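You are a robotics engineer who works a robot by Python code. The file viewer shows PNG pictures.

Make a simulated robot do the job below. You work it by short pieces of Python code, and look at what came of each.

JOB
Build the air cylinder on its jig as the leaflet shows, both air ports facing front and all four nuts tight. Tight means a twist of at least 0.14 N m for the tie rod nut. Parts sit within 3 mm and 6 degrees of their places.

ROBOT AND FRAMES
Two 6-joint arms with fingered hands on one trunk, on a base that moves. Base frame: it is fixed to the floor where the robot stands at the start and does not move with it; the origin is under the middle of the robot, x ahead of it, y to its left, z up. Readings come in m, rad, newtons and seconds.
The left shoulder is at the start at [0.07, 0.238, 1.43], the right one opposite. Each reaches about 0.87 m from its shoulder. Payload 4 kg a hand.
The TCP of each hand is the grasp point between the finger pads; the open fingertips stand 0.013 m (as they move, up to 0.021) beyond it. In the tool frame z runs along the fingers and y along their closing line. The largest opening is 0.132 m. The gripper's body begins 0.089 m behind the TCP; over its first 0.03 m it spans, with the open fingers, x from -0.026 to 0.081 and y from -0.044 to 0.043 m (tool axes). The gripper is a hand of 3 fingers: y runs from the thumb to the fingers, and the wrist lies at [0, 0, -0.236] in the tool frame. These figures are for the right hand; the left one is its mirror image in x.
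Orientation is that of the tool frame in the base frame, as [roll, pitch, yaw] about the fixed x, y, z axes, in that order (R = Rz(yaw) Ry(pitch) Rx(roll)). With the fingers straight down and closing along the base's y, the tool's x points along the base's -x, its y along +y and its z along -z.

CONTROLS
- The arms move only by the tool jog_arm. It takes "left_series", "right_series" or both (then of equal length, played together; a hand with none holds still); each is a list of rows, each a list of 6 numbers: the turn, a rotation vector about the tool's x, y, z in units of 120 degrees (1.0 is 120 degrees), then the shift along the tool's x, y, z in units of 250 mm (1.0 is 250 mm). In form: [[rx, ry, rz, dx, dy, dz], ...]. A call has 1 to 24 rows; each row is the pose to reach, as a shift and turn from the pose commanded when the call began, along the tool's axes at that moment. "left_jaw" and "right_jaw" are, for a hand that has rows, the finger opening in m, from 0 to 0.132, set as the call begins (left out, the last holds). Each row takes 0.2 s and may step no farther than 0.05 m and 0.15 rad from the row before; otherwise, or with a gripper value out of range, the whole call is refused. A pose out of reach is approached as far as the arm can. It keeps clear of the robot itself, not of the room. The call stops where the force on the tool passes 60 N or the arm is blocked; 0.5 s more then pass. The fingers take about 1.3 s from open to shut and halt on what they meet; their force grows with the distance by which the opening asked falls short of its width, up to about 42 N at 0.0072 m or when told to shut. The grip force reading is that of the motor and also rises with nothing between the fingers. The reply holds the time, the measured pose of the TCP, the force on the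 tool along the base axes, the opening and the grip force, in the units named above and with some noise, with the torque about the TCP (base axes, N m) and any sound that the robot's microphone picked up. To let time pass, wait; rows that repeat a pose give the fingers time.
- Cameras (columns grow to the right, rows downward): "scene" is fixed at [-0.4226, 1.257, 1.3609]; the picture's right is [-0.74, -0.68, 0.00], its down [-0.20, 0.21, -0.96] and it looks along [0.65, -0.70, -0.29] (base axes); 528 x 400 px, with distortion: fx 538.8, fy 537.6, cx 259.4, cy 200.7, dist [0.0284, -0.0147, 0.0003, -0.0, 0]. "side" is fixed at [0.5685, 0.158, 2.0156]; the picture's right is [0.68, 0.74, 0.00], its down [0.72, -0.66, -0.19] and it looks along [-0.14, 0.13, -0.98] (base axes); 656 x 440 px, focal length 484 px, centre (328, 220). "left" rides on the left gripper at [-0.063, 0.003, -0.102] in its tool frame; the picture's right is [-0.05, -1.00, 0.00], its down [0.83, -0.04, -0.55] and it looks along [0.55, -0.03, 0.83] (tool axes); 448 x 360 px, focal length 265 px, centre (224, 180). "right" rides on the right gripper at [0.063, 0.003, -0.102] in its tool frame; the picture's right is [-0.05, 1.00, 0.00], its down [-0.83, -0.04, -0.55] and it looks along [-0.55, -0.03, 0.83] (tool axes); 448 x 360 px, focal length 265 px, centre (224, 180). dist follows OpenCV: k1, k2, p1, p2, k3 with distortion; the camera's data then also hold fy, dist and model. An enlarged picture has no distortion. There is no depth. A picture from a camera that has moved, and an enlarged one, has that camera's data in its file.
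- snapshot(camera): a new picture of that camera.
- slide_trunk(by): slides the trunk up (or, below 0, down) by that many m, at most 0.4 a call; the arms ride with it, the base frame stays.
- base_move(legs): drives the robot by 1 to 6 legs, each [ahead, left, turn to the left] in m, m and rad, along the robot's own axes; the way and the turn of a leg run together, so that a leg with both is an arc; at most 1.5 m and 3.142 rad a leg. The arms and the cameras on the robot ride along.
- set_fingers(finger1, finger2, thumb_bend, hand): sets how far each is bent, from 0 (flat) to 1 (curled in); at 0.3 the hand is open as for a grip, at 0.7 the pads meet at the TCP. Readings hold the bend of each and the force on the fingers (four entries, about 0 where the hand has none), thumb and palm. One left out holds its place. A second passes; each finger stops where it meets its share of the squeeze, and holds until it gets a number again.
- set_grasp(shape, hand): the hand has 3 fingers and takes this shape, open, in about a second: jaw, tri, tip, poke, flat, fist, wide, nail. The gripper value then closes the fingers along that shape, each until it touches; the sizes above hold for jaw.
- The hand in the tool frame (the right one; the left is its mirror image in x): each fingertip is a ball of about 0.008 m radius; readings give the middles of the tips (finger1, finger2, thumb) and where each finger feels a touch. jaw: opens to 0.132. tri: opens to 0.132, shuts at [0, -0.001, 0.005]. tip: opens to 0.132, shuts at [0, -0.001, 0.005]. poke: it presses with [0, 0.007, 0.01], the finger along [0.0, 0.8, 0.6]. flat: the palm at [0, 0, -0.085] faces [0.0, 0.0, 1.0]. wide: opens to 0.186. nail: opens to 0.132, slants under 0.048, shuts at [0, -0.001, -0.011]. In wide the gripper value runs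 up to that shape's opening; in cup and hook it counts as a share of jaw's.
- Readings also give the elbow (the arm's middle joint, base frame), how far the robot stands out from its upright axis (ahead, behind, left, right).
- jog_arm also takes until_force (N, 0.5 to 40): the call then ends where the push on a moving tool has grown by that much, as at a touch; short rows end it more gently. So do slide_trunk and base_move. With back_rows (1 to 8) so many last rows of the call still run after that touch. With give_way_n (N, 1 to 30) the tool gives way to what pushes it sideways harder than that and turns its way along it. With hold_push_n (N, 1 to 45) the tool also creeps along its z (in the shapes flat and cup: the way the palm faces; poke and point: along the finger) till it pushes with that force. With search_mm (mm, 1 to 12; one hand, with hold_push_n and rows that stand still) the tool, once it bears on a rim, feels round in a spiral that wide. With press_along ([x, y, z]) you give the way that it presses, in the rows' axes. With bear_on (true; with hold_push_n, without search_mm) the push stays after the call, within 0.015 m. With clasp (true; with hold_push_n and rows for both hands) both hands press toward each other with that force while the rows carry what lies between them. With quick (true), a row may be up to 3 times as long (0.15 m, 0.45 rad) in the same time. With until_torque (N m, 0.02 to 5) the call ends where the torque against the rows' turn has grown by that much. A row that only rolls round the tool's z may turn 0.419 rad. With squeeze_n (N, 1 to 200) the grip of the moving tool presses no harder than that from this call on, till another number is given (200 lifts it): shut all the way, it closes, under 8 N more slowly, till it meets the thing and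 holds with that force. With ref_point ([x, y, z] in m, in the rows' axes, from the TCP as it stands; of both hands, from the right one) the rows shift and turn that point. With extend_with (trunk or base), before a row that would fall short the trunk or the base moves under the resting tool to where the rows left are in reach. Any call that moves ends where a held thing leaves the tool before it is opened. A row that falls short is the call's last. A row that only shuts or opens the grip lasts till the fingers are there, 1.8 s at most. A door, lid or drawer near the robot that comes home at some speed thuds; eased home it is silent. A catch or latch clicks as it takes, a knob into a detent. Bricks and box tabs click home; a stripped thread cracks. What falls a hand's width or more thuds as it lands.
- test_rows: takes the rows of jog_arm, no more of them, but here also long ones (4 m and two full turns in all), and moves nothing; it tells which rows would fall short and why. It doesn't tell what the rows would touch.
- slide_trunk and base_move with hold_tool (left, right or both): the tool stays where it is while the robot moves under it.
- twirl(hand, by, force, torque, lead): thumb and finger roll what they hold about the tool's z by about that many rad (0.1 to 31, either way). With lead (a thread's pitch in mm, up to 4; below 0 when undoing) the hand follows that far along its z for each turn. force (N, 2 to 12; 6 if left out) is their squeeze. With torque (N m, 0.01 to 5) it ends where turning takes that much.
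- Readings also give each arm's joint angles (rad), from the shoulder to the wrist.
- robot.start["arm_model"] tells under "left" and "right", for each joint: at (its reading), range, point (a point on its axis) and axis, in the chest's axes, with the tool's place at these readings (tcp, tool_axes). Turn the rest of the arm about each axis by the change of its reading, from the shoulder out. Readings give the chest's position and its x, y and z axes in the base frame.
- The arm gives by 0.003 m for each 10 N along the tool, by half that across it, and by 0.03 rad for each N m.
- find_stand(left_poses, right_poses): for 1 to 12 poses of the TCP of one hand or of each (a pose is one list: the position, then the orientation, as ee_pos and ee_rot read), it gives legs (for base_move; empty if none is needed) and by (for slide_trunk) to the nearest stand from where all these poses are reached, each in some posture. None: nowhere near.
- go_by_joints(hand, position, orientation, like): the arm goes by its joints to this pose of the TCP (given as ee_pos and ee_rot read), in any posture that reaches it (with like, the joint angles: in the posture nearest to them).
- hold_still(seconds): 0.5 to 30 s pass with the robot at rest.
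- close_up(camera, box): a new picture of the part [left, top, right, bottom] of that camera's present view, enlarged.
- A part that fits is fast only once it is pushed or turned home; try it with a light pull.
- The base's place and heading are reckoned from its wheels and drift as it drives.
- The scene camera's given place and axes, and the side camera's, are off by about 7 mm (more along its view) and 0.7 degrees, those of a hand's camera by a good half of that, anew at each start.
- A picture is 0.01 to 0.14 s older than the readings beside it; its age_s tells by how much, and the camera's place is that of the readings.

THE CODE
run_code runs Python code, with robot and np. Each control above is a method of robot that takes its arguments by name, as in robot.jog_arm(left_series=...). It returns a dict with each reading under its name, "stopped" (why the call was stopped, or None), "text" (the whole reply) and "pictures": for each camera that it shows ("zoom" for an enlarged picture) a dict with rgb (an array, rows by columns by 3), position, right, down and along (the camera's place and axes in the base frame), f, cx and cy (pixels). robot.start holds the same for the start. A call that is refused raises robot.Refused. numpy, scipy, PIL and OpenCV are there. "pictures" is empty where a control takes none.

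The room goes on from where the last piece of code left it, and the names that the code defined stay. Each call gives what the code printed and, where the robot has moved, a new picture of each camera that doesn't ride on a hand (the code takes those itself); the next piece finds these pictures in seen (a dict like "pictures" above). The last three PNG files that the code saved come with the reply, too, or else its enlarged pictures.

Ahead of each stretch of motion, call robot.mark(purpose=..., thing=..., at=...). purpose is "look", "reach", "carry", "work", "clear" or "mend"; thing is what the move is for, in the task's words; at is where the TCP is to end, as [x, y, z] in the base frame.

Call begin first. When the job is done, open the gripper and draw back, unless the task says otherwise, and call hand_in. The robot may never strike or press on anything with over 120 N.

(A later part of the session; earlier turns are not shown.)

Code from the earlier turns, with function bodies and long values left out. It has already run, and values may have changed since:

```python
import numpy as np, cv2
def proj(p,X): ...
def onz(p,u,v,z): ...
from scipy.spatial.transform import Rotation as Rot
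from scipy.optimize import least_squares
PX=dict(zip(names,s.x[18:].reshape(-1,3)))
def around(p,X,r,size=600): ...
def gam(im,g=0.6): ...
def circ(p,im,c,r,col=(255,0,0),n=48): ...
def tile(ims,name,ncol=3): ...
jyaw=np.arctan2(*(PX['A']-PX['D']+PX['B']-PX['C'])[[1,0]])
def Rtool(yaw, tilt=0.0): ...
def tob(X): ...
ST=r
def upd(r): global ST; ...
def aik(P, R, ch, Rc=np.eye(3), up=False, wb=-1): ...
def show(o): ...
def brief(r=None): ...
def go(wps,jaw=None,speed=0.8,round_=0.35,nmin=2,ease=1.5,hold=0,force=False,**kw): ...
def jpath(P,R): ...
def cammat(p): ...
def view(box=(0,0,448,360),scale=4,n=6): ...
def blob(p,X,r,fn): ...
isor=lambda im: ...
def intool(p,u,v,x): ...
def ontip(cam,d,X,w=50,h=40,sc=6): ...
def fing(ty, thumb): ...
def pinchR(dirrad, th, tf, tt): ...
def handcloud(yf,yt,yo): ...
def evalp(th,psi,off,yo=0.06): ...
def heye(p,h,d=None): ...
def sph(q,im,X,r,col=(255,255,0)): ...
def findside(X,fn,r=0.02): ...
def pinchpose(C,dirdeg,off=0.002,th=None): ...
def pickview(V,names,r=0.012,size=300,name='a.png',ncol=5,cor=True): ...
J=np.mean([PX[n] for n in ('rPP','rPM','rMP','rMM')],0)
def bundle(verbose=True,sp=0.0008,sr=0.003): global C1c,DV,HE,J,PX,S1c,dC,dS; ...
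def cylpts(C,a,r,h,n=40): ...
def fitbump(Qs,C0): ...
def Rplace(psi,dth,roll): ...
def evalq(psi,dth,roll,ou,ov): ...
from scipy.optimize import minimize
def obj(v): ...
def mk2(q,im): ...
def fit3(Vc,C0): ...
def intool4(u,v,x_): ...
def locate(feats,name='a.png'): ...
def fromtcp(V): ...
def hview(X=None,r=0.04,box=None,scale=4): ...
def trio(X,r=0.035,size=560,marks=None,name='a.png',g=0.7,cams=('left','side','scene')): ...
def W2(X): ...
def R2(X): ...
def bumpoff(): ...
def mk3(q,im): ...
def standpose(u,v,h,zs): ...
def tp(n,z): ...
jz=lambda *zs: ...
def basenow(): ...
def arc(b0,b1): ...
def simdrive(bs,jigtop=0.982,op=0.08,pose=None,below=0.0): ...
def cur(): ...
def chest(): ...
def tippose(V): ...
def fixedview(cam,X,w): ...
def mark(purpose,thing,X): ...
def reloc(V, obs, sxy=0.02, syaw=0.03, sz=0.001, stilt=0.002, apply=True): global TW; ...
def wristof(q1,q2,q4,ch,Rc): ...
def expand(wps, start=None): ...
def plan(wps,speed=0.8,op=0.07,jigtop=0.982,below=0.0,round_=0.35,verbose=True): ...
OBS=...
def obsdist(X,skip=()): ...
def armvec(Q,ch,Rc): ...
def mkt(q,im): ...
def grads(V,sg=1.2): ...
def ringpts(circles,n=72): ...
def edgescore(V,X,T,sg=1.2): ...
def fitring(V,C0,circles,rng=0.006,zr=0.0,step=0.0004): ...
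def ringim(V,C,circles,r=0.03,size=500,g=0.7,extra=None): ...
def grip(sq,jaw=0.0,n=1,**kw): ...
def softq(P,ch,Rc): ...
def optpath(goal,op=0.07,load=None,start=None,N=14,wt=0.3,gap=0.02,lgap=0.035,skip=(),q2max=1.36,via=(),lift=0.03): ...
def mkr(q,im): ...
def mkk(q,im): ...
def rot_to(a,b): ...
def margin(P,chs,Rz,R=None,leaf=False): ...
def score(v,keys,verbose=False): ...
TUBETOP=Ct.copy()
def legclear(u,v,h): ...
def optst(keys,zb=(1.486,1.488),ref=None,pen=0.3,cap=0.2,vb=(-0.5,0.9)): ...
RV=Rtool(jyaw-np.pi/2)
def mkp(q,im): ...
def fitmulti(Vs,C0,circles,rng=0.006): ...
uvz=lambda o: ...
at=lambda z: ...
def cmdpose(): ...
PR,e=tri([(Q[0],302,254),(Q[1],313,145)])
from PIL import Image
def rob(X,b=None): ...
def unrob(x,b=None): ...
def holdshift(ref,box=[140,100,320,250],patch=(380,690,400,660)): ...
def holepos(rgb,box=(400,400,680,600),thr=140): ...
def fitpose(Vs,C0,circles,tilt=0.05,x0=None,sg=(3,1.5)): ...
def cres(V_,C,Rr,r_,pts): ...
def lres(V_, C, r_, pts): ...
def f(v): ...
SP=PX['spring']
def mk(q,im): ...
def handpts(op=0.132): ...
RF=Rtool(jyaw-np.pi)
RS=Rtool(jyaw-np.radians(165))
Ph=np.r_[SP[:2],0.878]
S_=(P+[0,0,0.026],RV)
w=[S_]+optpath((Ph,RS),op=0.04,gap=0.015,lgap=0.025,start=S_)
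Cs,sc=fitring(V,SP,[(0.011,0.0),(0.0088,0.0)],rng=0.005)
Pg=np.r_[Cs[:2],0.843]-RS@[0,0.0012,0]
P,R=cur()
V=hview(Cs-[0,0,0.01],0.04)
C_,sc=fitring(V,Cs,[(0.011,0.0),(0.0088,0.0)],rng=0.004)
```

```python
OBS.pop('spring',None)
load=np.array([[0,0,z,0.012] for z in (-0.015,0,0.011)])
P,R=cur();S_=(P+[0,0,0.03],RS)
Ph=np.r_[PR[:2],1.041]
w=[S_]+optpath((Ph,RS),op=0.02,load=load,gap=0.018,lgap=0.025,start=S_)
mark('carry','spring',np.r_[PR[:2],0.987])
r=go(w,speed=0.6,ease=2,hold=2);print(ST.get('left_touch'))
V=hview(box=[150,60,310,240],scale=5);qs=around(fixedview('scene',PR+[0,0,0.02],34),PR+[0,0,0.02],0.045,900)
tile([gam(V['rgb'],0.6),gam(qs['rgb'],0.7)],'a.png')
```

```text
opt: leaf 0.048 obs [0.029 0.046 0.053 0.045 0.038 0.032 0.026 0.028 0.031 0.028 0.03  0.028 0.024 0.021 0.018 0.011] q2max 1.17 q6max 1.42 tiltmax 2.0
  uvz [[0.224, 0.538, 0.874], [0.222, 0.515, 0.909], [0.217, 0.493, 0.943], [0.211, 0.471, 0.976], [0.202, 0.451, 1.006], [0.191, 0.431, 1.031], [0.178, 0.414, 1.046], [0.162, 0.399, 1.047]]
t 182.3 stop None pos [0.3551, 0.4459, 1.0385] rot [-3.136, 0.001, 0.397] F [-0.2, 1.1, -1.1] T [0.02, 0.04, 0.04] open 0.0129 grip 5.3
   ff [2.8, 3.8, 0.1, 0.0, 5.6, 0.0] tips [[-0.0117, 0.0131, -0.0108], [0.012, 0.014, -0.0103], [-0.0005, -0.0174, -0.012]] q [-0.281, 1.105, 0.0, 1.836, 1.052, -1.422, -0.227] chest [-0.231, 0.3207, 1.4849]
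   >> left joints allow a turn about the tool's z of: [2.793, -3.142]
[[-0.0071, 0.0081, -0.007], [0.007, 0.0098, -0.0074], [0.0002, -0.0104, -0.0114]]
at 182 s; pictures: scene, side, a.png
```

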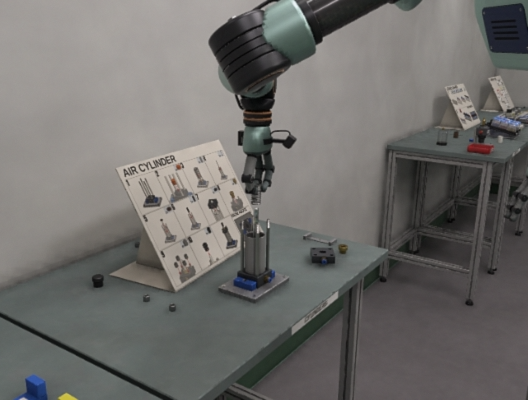

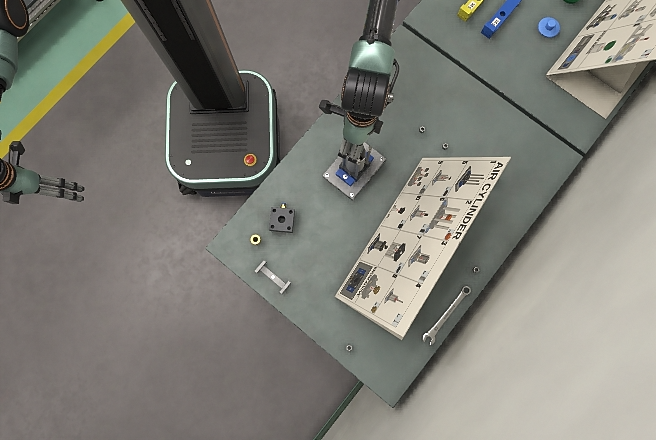

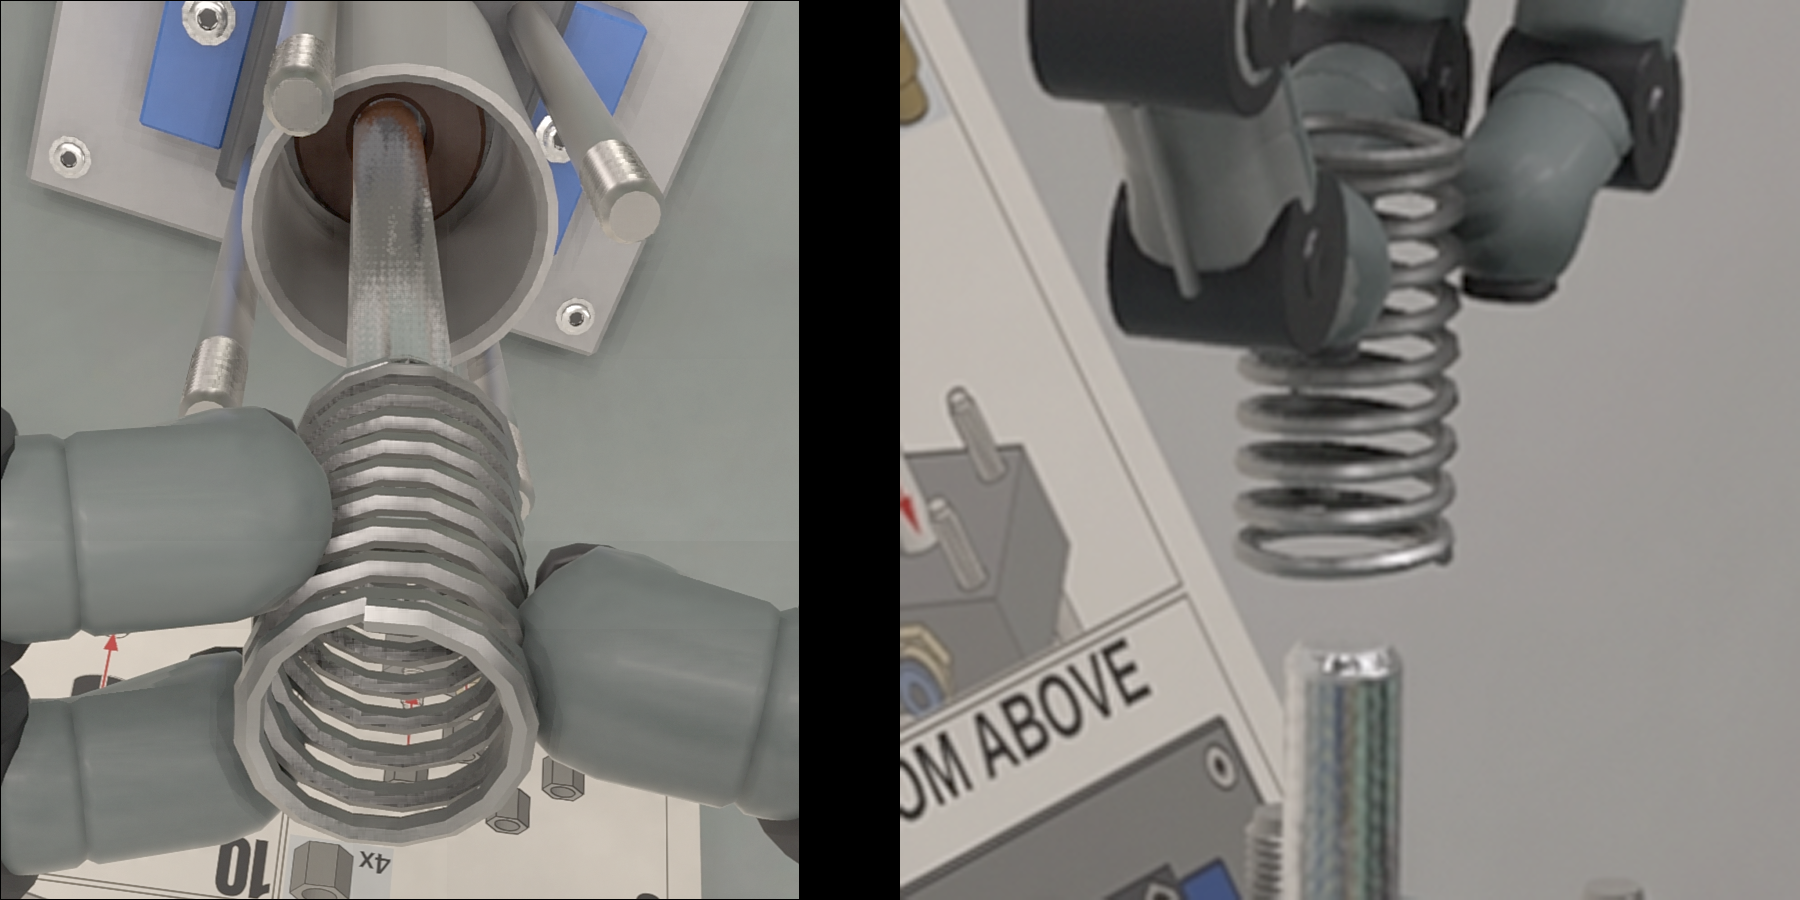

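```python
P,R=cur()
r=go([(np.r_[P[:2],0.988],R)],speed=0.1,ease=0,until_force=2.5);print(ST.get('left_touch'))
if not r['stopped']:
    mark('clear','spring',cur()[0])
    r=grip(7,jaw=0.04,n=2)
V=hview(box=[130,30,320,210],scale=4.5);qs=around(fixedview('scene',PR-[0,0,0.03],40),PR-[0,0,0.03],0.06,800)
tile([gam(V['rgb'],0.55),gam(qs['rgb'],0.7)],'a.png')
```

```text
t 185.0 stop None pos [0.3546, 0.4477, 0.9898] rot [-3.133, 0.001, 0.397] F [-0.4, 0.5, -0.5] T [0.0, 0.01, -0.01] open 0.0129 grip 5.0
   ff [2.9, 3.6, 0.0, 0.0, 5.5, 0.0] tips [[-0.0117, 0.0131, -0.0108], [0.012, 0.014, -0.0103], [-0.0005, -0.0174, -0.012]] q [-0.232, 0.913, 0.0, 1.726, 0.89, -1.44, -0.344] chest [-0.2311, 0.3206, 1.4849]
   >> left joints allow a turn about the tool's z of: [2.618, -3.316]
[[-0.0069, 0.0086, -0.0072], [0.0072, 0.0096, -0.0074], [0.0006, -0.0112, -0.0108]]
t 186.8 stop None pos [0.3545, 0.4477, 0.99] rot [-3.137, 0.003, 0.395] F [-0.4, 0.6, -0.7] T [0.01, -0.02, 0.01] open 0.038 grip 0.1
   ff [0.0, 0.0, 0.1, 0.0, 0.0, 0.0] tips [[-0.0121, 0.0276, -0.0107], [0.0125, 0.0284, -0.0111], [0.0003, -0.0291, -0.0109]] q [-0.232, 0.915, 0.0, 1.726, 0.89, -1.44, -0.342] chest [-0.2312, 0.3207, 1.4849]
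   >> left joints allow a turn about the tool's z of: [2.618, -3.316]
at 187 s; pictures: scene, side, a.png
```

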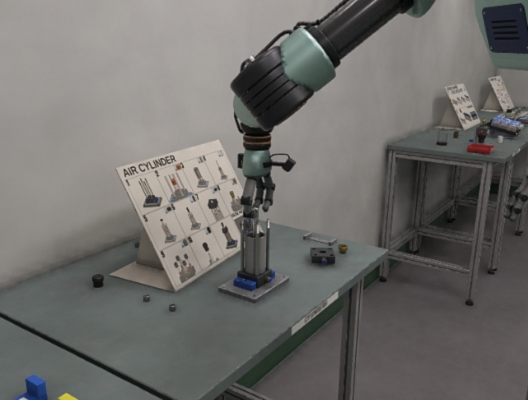

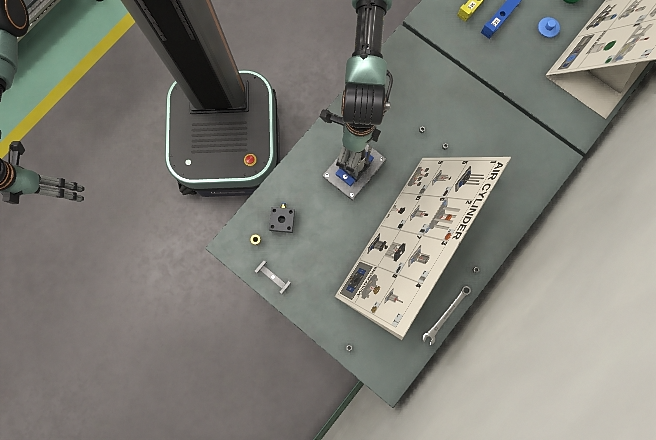

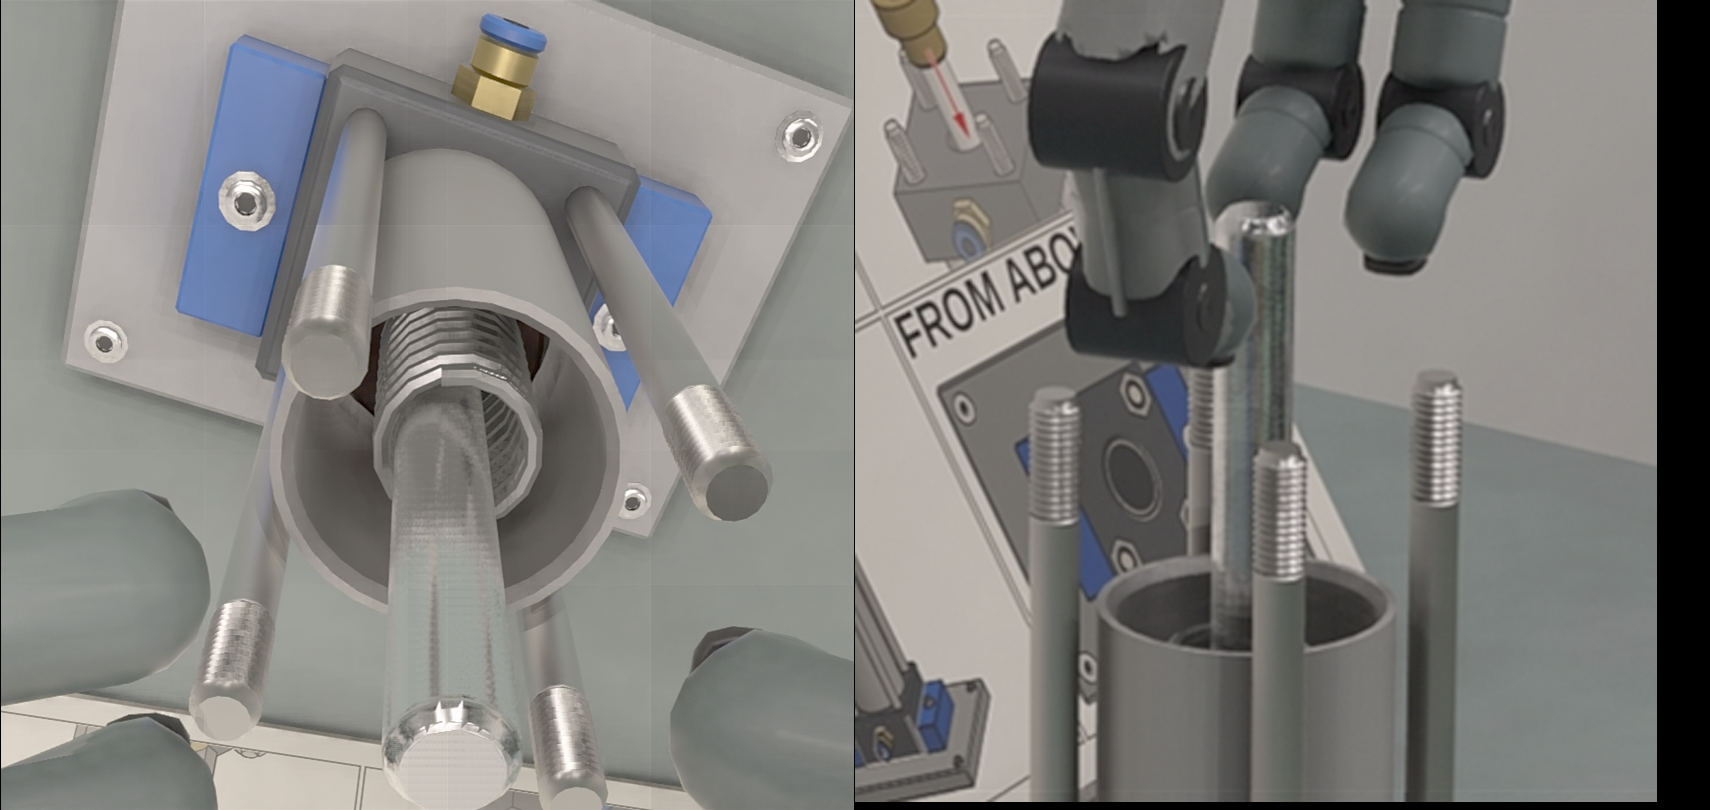

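```python
Vc=reloc(V,[('F',246,202),('B',105,342),('D',800,136),('A',633,501),('rMM',329,361),('rMP',737,492),('rPM',226,718)],sxy=0.005,syaw=0.01,sz=0.002,stilt=0.006,apply=False)
pts=np.array([(445,367),(374,440),(542,440),(395,388),(520,394),(528,490),(384,484)])
s=least_squares(lambda v:np.r_[cres(Vc,np.r_[J[:2]+v[:2]/1000,v[2]],np.eye(3),0.011,pts)],[0,0,0.943],x_scale=[1,1,0.001]);print('spring',s.x,s.fun.round(1),tob(np.r_[J[:2]+s.x[:2]/1000,0])-tob(J))
s=least_squares(lambda v:np.r_[cres(Vc,np.r_[J[:2]+v[:2]/1000,0.9425],np.eye(3),0.011,pts)],[0,0]);print('spring',s.x,s.fun.round(1),tob(np.r_[J[:2]+s.x[:2]/1000,0])-tob(J))
Ct,sc=fitring(Vc,TUBETOP,[(0.0222,0),(0.0205,0)],rng=0.002);print('tube',tob(Ct)-tob(J),sc)
print('rod',tob(onz(Vc,454,770,1.008))-tob(J))
tile([ringim(Vc,np.r_[J[:2]+s.x/1000,0.9425],[(0.011,0)],r=0.03,size=700),ringim(Vc,Ct,[(0.0222,0)],r=0.03,size=700)],'a.png')
```

```text
reloc [-0.0, -0.0023, -0.0005, 0.0058, 0.0004, 0.0032] sd [0.0001, 0.0001, 0.0003, 0.0011, 0.0012, 0.0018] res [[1.2, 0.4], [-0.6, 0.1], [2.0, -0.0], [-2.4, 0.4], [-1.4, 2.5], [1.1, -2.1], [0.1, -1.2]]
spring [-0.57171731  0.15788276  0.94065126] [-0.3 -1.2  0.4  3.1 -2.4  1.7 -1.2] [-0.00054397  0.00023641 -0.98102145]
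spring [-1.13321055 -0.20464721] [-0.5 -2.1 -0.8  2.7 -2.8  0.2 -2.6] [-0.0011507  -0.0000439  -0.98102145]
tube [-0.00044992 -0.00223827 -0.03299703] 0.36420383332119305
rod [ 0.00015067 -0.00236203  0.02697855]
at 187 s; pictures: a.png
```

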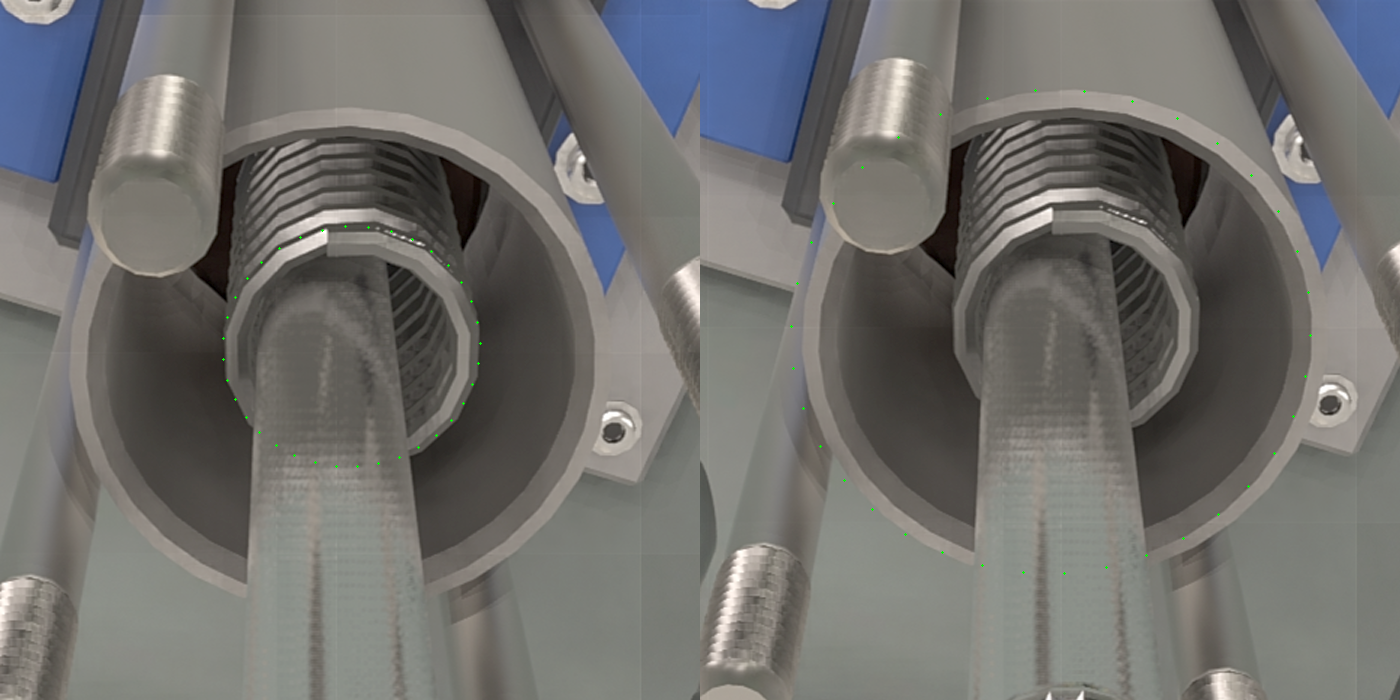

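```python
HC=PX['hc'];hs=np.array([PX[k] for k in ('h1','h2','h3','h4')])
pd=(hs[0]+hs[1]-hs[2]-hs[3])[:2];pa=np.arctan2(pd[1],pd[0]);print(np.degrees(pa),np.degrees(pa-jyaw),np.linalg.norm(hs[0]-hs[1]),np.linalg.norm(hs[0]-hs[2]))
def mk(q,im):
    for h in hs: circ(q,im,h,0.0047,n=16)
    circ(q,im,HC,0.0093,n=24)
q=trio(HC,0.05,700,cams=('side','scene'),marks=mk)
RH=Rtool(pa);Ph=np.r_[HC[:2],0.885]
print(show(aik(Ph,RH,*chest())),show(aik(np.r_[HC[:2],0.8415],RH,*chest())),show(aik(np.r_[J[:2],1.035],RF,*chest())),show(aik(np.r_[J[:2],0.96],RF,*chest())))
P,R=cur();S_=(P+[0,0,0.03],R)
w=[S_]+optpath((Ph,RH),op=0.085,gap=0.02,start=S_)
```

```text
133.50223471142925 125.45051471809323 0.040943571910194244 0.04089429233753388
(array([ 0.28,  0.11,  0.  ,  1.17,  0.11, -1.45, -1.73]), array([0.08, 0.4 , 1.19]), array([0.33, 0.21, 1.12])) (array([ 0.33,  0.1 ,  0.  ,  0.96,  0.1 , -1.29, -1.74]), array([0.09, 0.39, 1.19]), array([0.33, 0.21, 1.08])) (array([-0.28,  1.1 ,  0.  ,  1.82,  1.05, -1.41, -0.5 ]), array([0.14, 0.67, 1.34]), array([0.35, 0.44, 1.27])) (array([-0.2 ,  0.82,  0.  ,  1.64,  0.81, -1.41, -0.68]), array([0.11, 0.64, 1.27]), array([0.35, 0.44, 1.2 ]))
opt: leaf 0.153 obs [0.027 0.025 0.021 0.02  0.02  0.023 0.02  0.02  0.027 0.041 0.056 0.073 0.071 0.055 0.039 0.024] q2max 1.02 q6max 1.7 tiltmax 1.0
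  uvz [[0.153, 0.393, 1.02], [0.172, 0.377, 1.025], [0.184, 0.354, 1.023], [0.185, 0.324, 1.012], [0.176, 0.292, 0.992], [0.16, 0.258, 0.965], [0.139, 0.223, 0.934], [0.114, 0.189, 0.901]]
at 187 s; pictures: a.png
```

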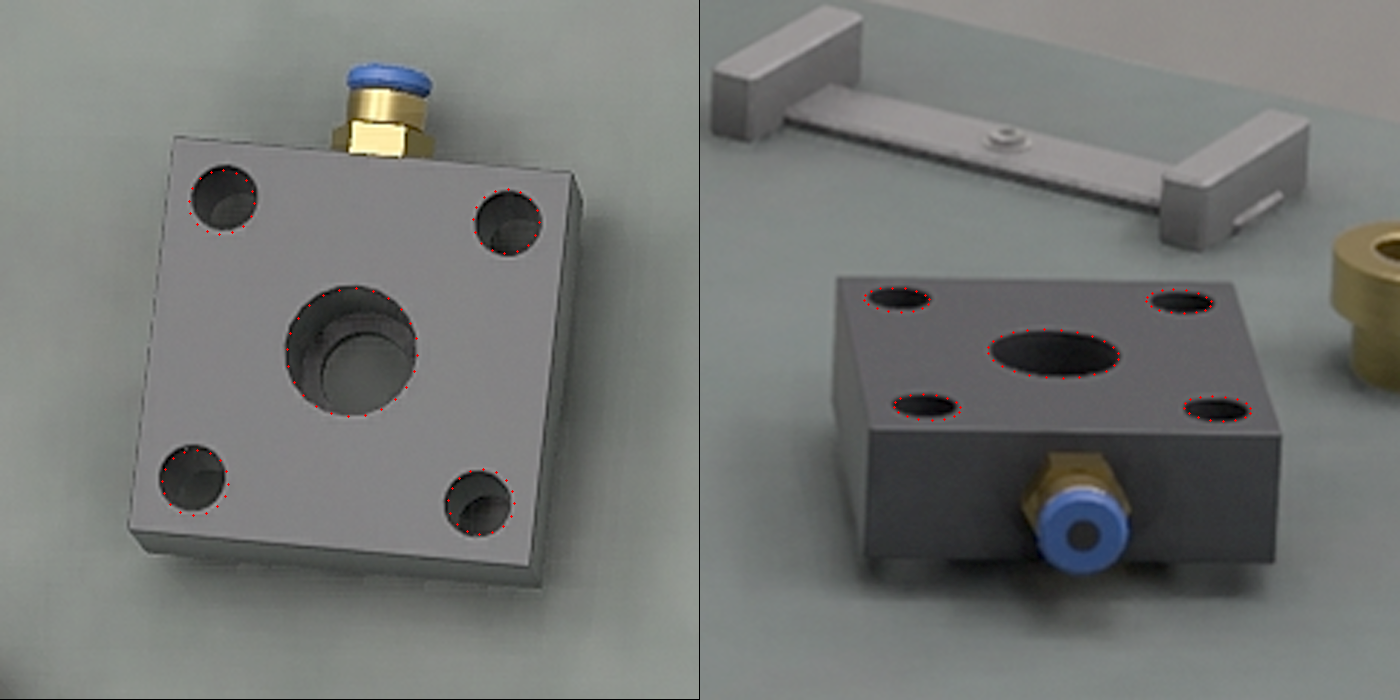

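```python
mark('reach','head cap',np.r_[HC[:2],0.8415])
r=go(w,jaw=0.085,speed=0.8,hold=1)
r=upd(robot.set_grasp(shape='jaw',hand='left'));brief()
V=hview(HC,0.055)
def headfit(V,C0,a0,zr=True,rng=0.004,tilt=False):
    def pts(v):
        Rr=Rot.from_rotvec([v[4]/100 if tilt else 0,v[5]/100 if tilt else 0,0]).as_matrix()@Rot.from_euler('z',a0+v[3]/100).as_matrix()
        return C0+np.r_[v[:2],v[2] if zr else 0]/1000+XH@Rr.T,TH_@Rr.T,Rr
    XH,TH_=ringpts([(0.0093,0)]+[(0.0047,0,None,(sx*0.0205,sy*0.0205)) for sx in (-1,1) for sy in (-1,1)],36)
    Vs=V if isinstance(V,list) else [V]
    g=np.arange(-rng,rng+1e-9,0.0005)*1000
    best=max(((sum(edgescore(V_,*pts([a,b,0,c,0,0])[:2],3.0) for V_ in Vs),a,b,c) for a in g for b in g for c in (-3,0,3)))
    v=np.array([best[1],best[2],0,best[3],0,0.])
    for sg in (2.5,1.3):
        o=minimize(lambda v:-sum(edgescore(V_,*pts(v)[:2],sg) for V_ in Vs),v,method='Nelder-Mead',options=dict(xatol=0.01,fatol=1e-5,maxiter=3000,initial_simplex=v+np.r_[np.zeros((1,6)),np.eye(6)*0.4]));v=o.x
    X,_,Rr=pts(v);return C0+np.r_[v[:2],v[2] if zr else 0]/1000,Rr,-o.fun,X
Ch,Rh,sc,Xh=headfit(V,HC,pa);print(Ch-HC,np.degrees(np.arctan2(Rh[1,0],Rh[0,0])-pa),sc)
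def dots(V,X,g=0.6):
    im=gam(V['rgb'],g).copy()
    for u,v in proj(V,X): cv2.circle(im,(int(round(u)),int(round(v))),1,(0,255,0),-1)
    return im
Image.fromarray(dots(V,Xh)).save('a.png')
```

```text
t 190.8 stop None pos [0.3321, 0.2195, 0.8835] rot [3.141, -0.001, -0.819] F [0.3, 1.1, -0.2] T [-0.01, -0.01, 0.0] open 0.0849 grip 0.1
   ff [0.0, 0.0, 0.0, 0.0, 0.0, 0.0] tips [[-0.0122, 0.0501, 0.0062], [0.0124, 0.0516, 0.0054], [0.0001, -0.0523, 0.0034]] q [0.267, 0.113, 0.0, 1.19, 0.11, -1.456, -1.724] chest [-0.2302, 0.3194, 1.4851]
   >> left joints allow a turn about the tool's z of: [1.222, -4.712]
t 191.7 stop None pos [0.3317, 0.2196, 0.8836] rot [3.141, -0.001, -0.819] F [-0.1, 0.5, 0.2] T [0.0, 0.01, 0.01] open 0.131 grip 0.1
   ff [0.1, 0.1, 0.0, 0.1, 0.0, 0.0] tips [[-0.0121, 0.0743, 0.0049], [0.0121, 0.0747, 0.0053], [0.0, -0.074, 0.0043]] q [0.267, 0.113, 0.0, 1.192, 0.108, -1.457, -1.724] chest [-0.2303, 0.3194, 1.4851]
[-0.00057066 -0.0004332  -0.00128494] -1.1037579387929044 0.9600555588689644
at 192 s; pictures: scene, side, a.png
```

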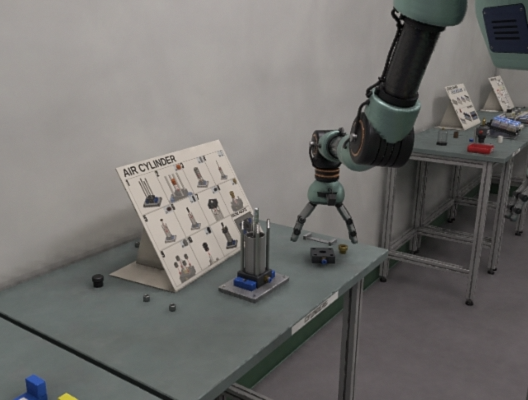

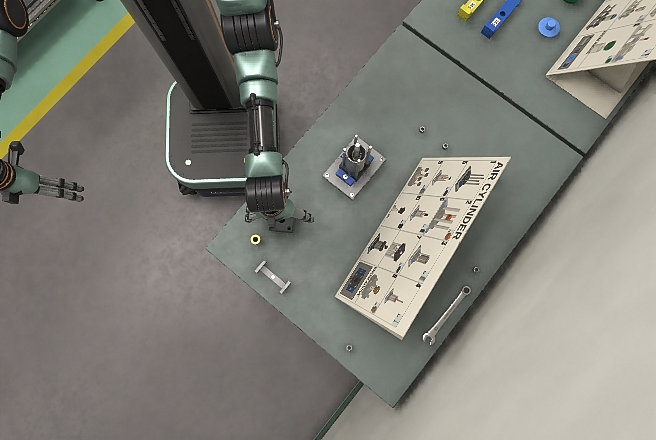

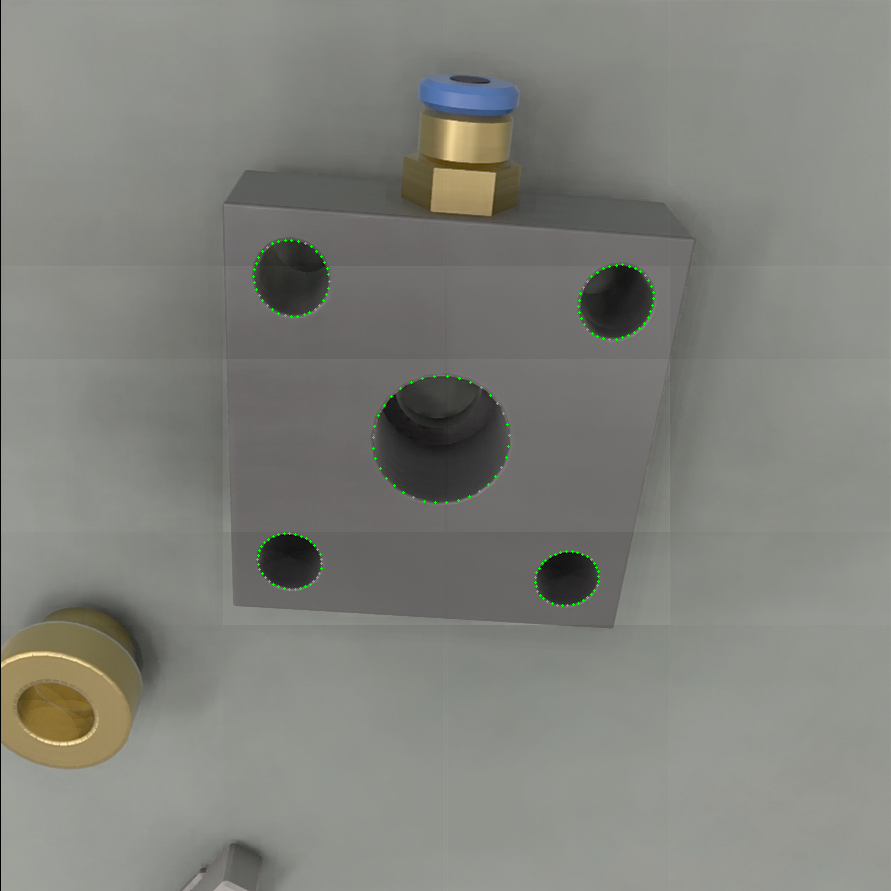

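```python
Ch,Rh,sc,Xh=headfit(V,HC,pa,zr=False);ah=np.arctan2(Rh[1,0],Rh[0,0]);print(Ch-HC,np.degrees(ah-pa),sc)
RH=Rtool(ah)
Pg=np.r_[Ch[:2],0.8425]
r=go([(Pg,RH)],jaw=0.074,speed=0.25,ease=1,hold=1,until_force=4)
P,R=cur();V=hview(HC,0.05)
C_,Rh,sc,Xh=headfit(V,Ch,ah,zr=False,rng=0.003);print(C_-Ch,sc,'in tool',R.T@(C_-P),'yaw in tool',np.degrees(np.arctan2(*(R.T@-Rh[:,0])[[1,0]])))
Image.fromarray(dots(V,Xh)).save('a.png')
```

```text
[-0.00107862 -0.00003974  0.        ] -1.1563280237262903 0.8932526525847084
t 193.8 stop None pos [0.332, 0.2233, 0.8443] rot [3.141, 0.002, -0.838] F [-1.0, 0.1, 0.3] T [0.01, 0.0, -0.05] open 0.0739 grip 0.2
   ff [0.0, 0.0, 0.1, 0.1, 0.0, 0.0] tips [[-0.0122, 0.0437, 0.0058], [0.0116, 0.0437, 0.0055], [0.0005, -0.0459, 0.0034]] q [0.307, 0.105, 0.0, 1.002, 0.103, -1.311, -1.759] chest [-0.2302, 0.3193, 1.4851]
   >> left joints allow a turn about the tool's z of: [1.222, -4.712]
[0.0009283  0.00083234 0.        ] 0.8246972183653735 in tool [ 0.00067414  0.00033327 -0.00234752] yaw in tool 0.15723993792984228
at 194 s; pictures: scene, side, a.png
```

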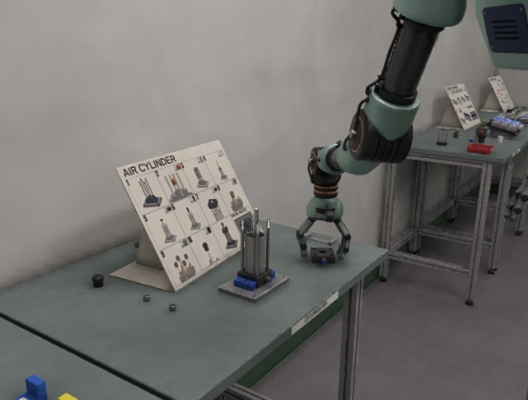

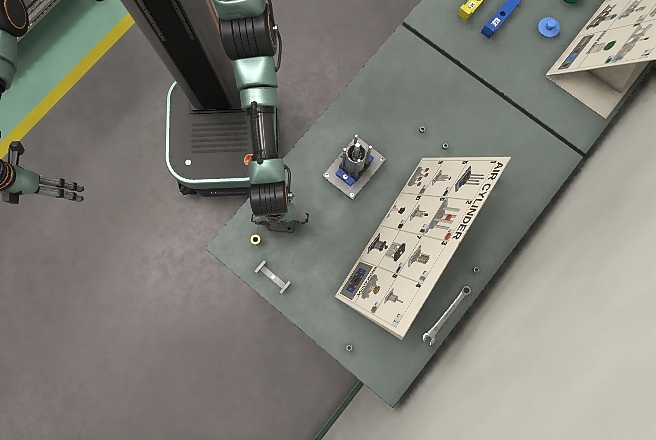

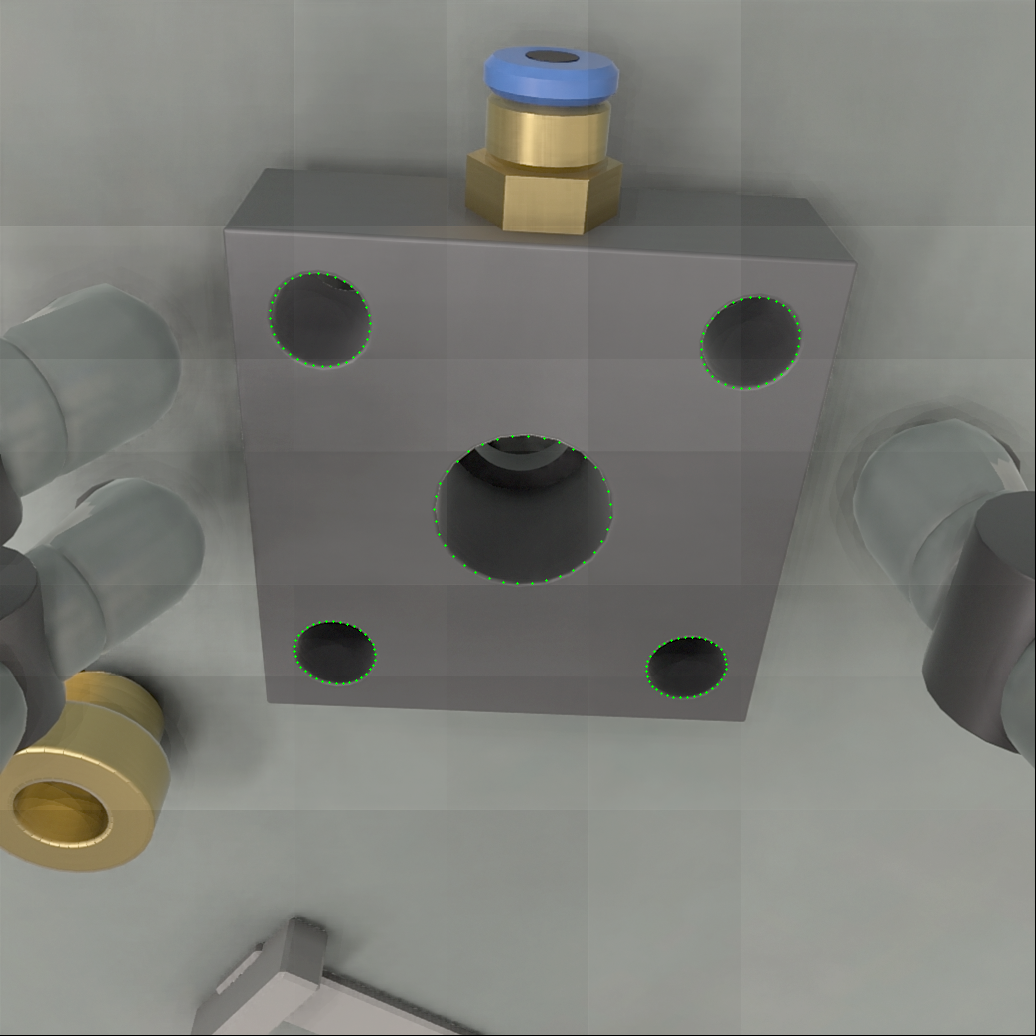

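```python
r=upd(robot.jog_arm(left_series=[[0,0,0,0,0,0.003/0.25]]*6,left_jaw=0.0,squeeze_n=24));brief();print(ST.get('left_touch'))
P,R=cur();V=hview(HC,0.05)
C_,Rh,sc,Xh=headfit(V,Ch,ah,zr=True,rng=0.003,tilt=True);print(C_-Ch,sc,'in tool',R.T@(C_-P),'rot in tool',Rot.from_matrix(R.T@Rh@np.diag([-1,1,-1.])).as_rotvec())
Image.fromarray(dots(V,Xh)).save('a.png')
```

```text
t 195.6 stop None pos [0.3313, 0.2215, 0.8405] rot [3.141, 0.002, -0.836] F [-0.1, -0.4, 0.4] T [-0.03, -0.01, 0.01] open 0.0519 grip 23.7
   ff [11.3, 11.4, 0.0, 0.0, 23.0, 0.0] tips [[-0.0128, 0.0341, 0.0051], [0.0122, 0.0346, 0.0055], [0.0006, -0.0348, 0.0035]] q [0.318, 0.103, 0.0, 0.974, 0.101, -1.293, -1.759] chest [-0.2301, 0.3193, 1.4851]
   >> left joints allow a turn about the tool's z of: [1.222, -4.712]
[[-0.0119, 0.0292, 0.0053], [0.0125, 0.029, 0.0048], [-0.0009, -0.029, 0.0048]]
[-0.00040297 -0.0003212   0.00086033] 0.8303396580798252 in tool [-0.00025161  0.00037204 -0.00700599] rot in tool [0.00756742 0.00133058 0.00043798]
at 196 s; pictures: scene, side, a.png
```

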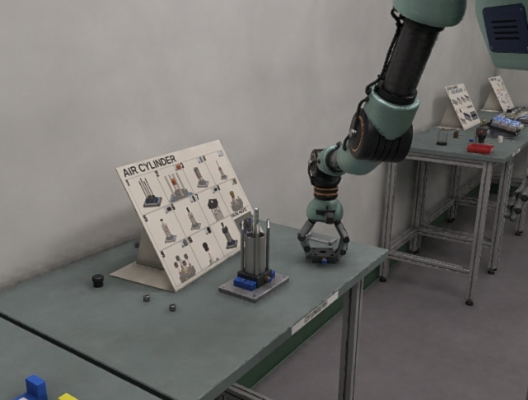

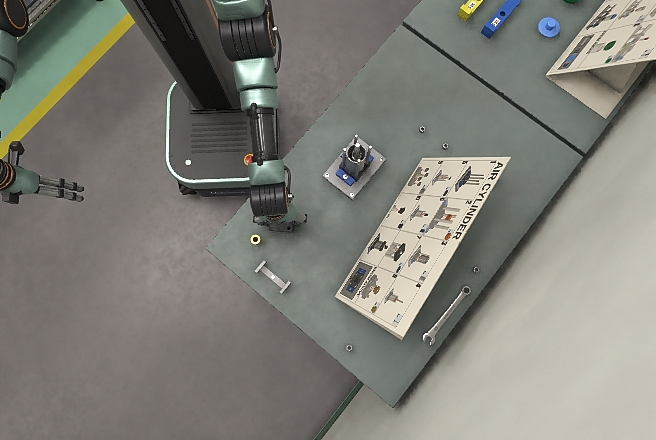

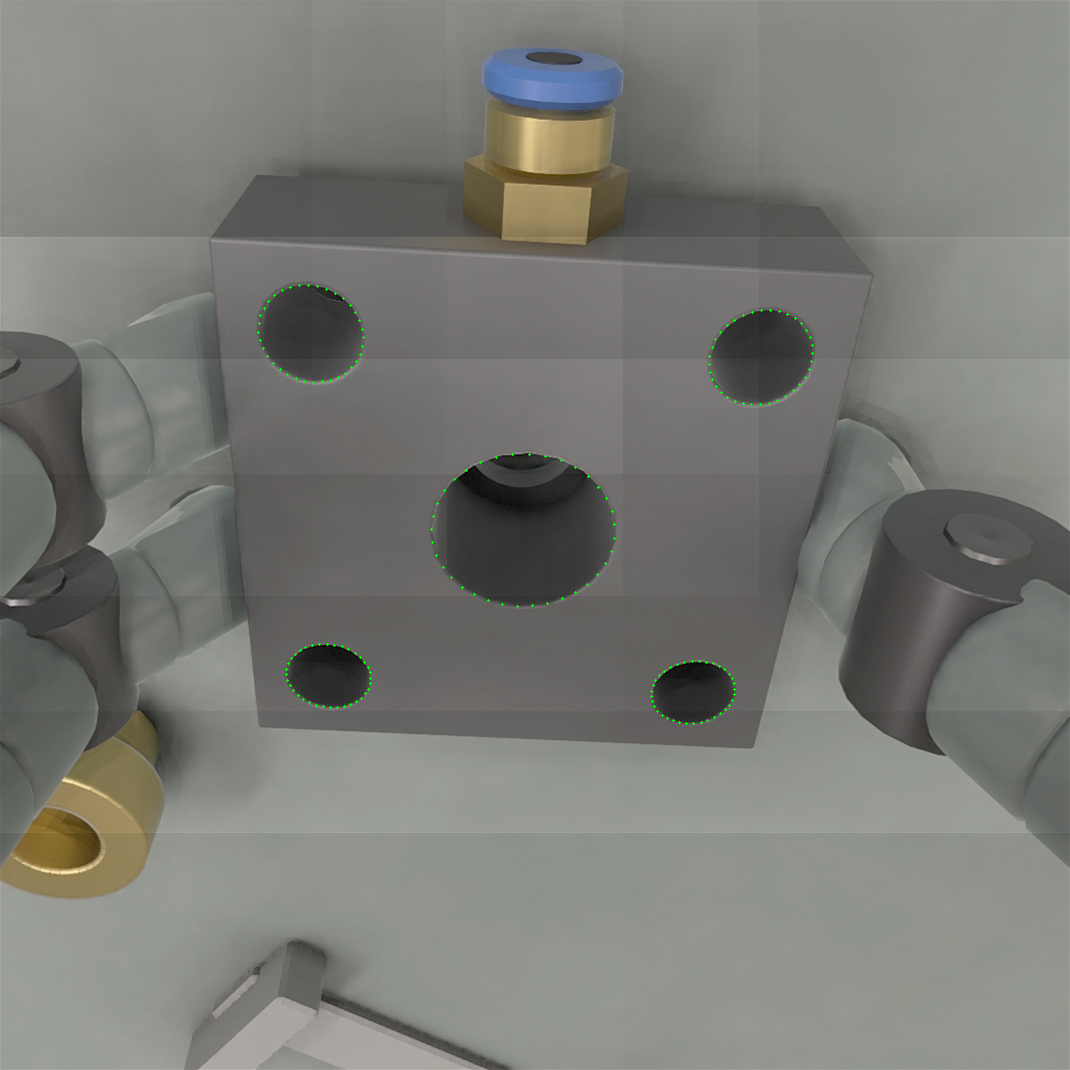

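```python
OBS.pop('head',None)
load=np.array([[sx*0.02,sy*0.02,0.005,0.013] for sx in (-1,0,1) for sy in (-1,0,1)]+[[-0.04,0,0.004,0.008]])
P,R=cur();S_=(P+[0,0,0.03],RH)
Ph=np.r_[(PR[:2]+J[:2])/2,1.037]
w=[S_]+optpath((Ph,RF),op=0.057,load=load,gap=0.018,start=S_)
mark('carry','head cap',np.r_[J[:2],0.9615])
r=go(w,speed=0.65,ease=2,hold=2);print(ST.get('left_touch'))
V=hview(box=[100,0,360,270],scale=4);im=gam(V['rgb'],0.7).copy()
for k_,X_ in PX.items():
    if (X_-V['position'])@V['along']<0.03: continue
    c=proj(V,X_)
    if 0<c[0]<1344 and 0<c[1]<1200:
        cv2.circle(im,(int(c[0]),int(c[1])),4,(255,0,0),1);cv2.putText(im,k_,(int(c[0])+5,int(c[1])),0,0.45,(255,255,0),1)
Image.fromarray(im).save('a.png')
qs=around(fixedview('scene',PR,40),PR,0.06,1000);Image.fromarray(gam(qs['rgb'],0.7)).save('b.png')
```

```text
opt: leaf 0.173 obs [0.03  0.047 0.065 0.076 0.077 0.071 0.058 0.044 0.031 0.026 0.024 0.018 0.019 0.019 0.018 0.012] q2max 1.11 q6max 1.74 tiltmax 1.0
  uvz [[0.1, 0.172, 0.871], [0.111, 0.201, 0.905], [0.12, 0.231, 0.94], [0.128, 0.261, 0.973], [0.135, 0.291, 1.003], [0.141, 0.32, 1.026], [0.146, 0.35, 1.041], [0.151, 0.379, 1.043]]
t 199.7 stop None pos [0.3534, 0.4472, 1.0373] rot [3.134, -0.001, 0.129] F [0.2, 0.1, -1.4] T [-0.01, 0.03, -0.02] open 0.0517 grip 23.9
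   ff [11.4, 11.3, 0.0, 0.0, 22.7, 0.1] tips [[-0.0128, 0.0341, 0.0051], [0.0122, 0.0346, 0.0055], [0.0006, -0.0348, 0.0035]] q [-0.312, 1.134, 0.0, 1.843, 1.072, -1.372, -0.483] chest [-0.2304, 0.3203, 1.4859]
   >> left joints allow a turn about the tool's z of: [2.443, -3.491]
[[-0.0105, 0.0296, 0.0049], [0.012, 0.0287, 0.0051], [0.0008, -0.0295, 0.0045]]
at 200 s; pictures: scene, side, a.png, b.png
```

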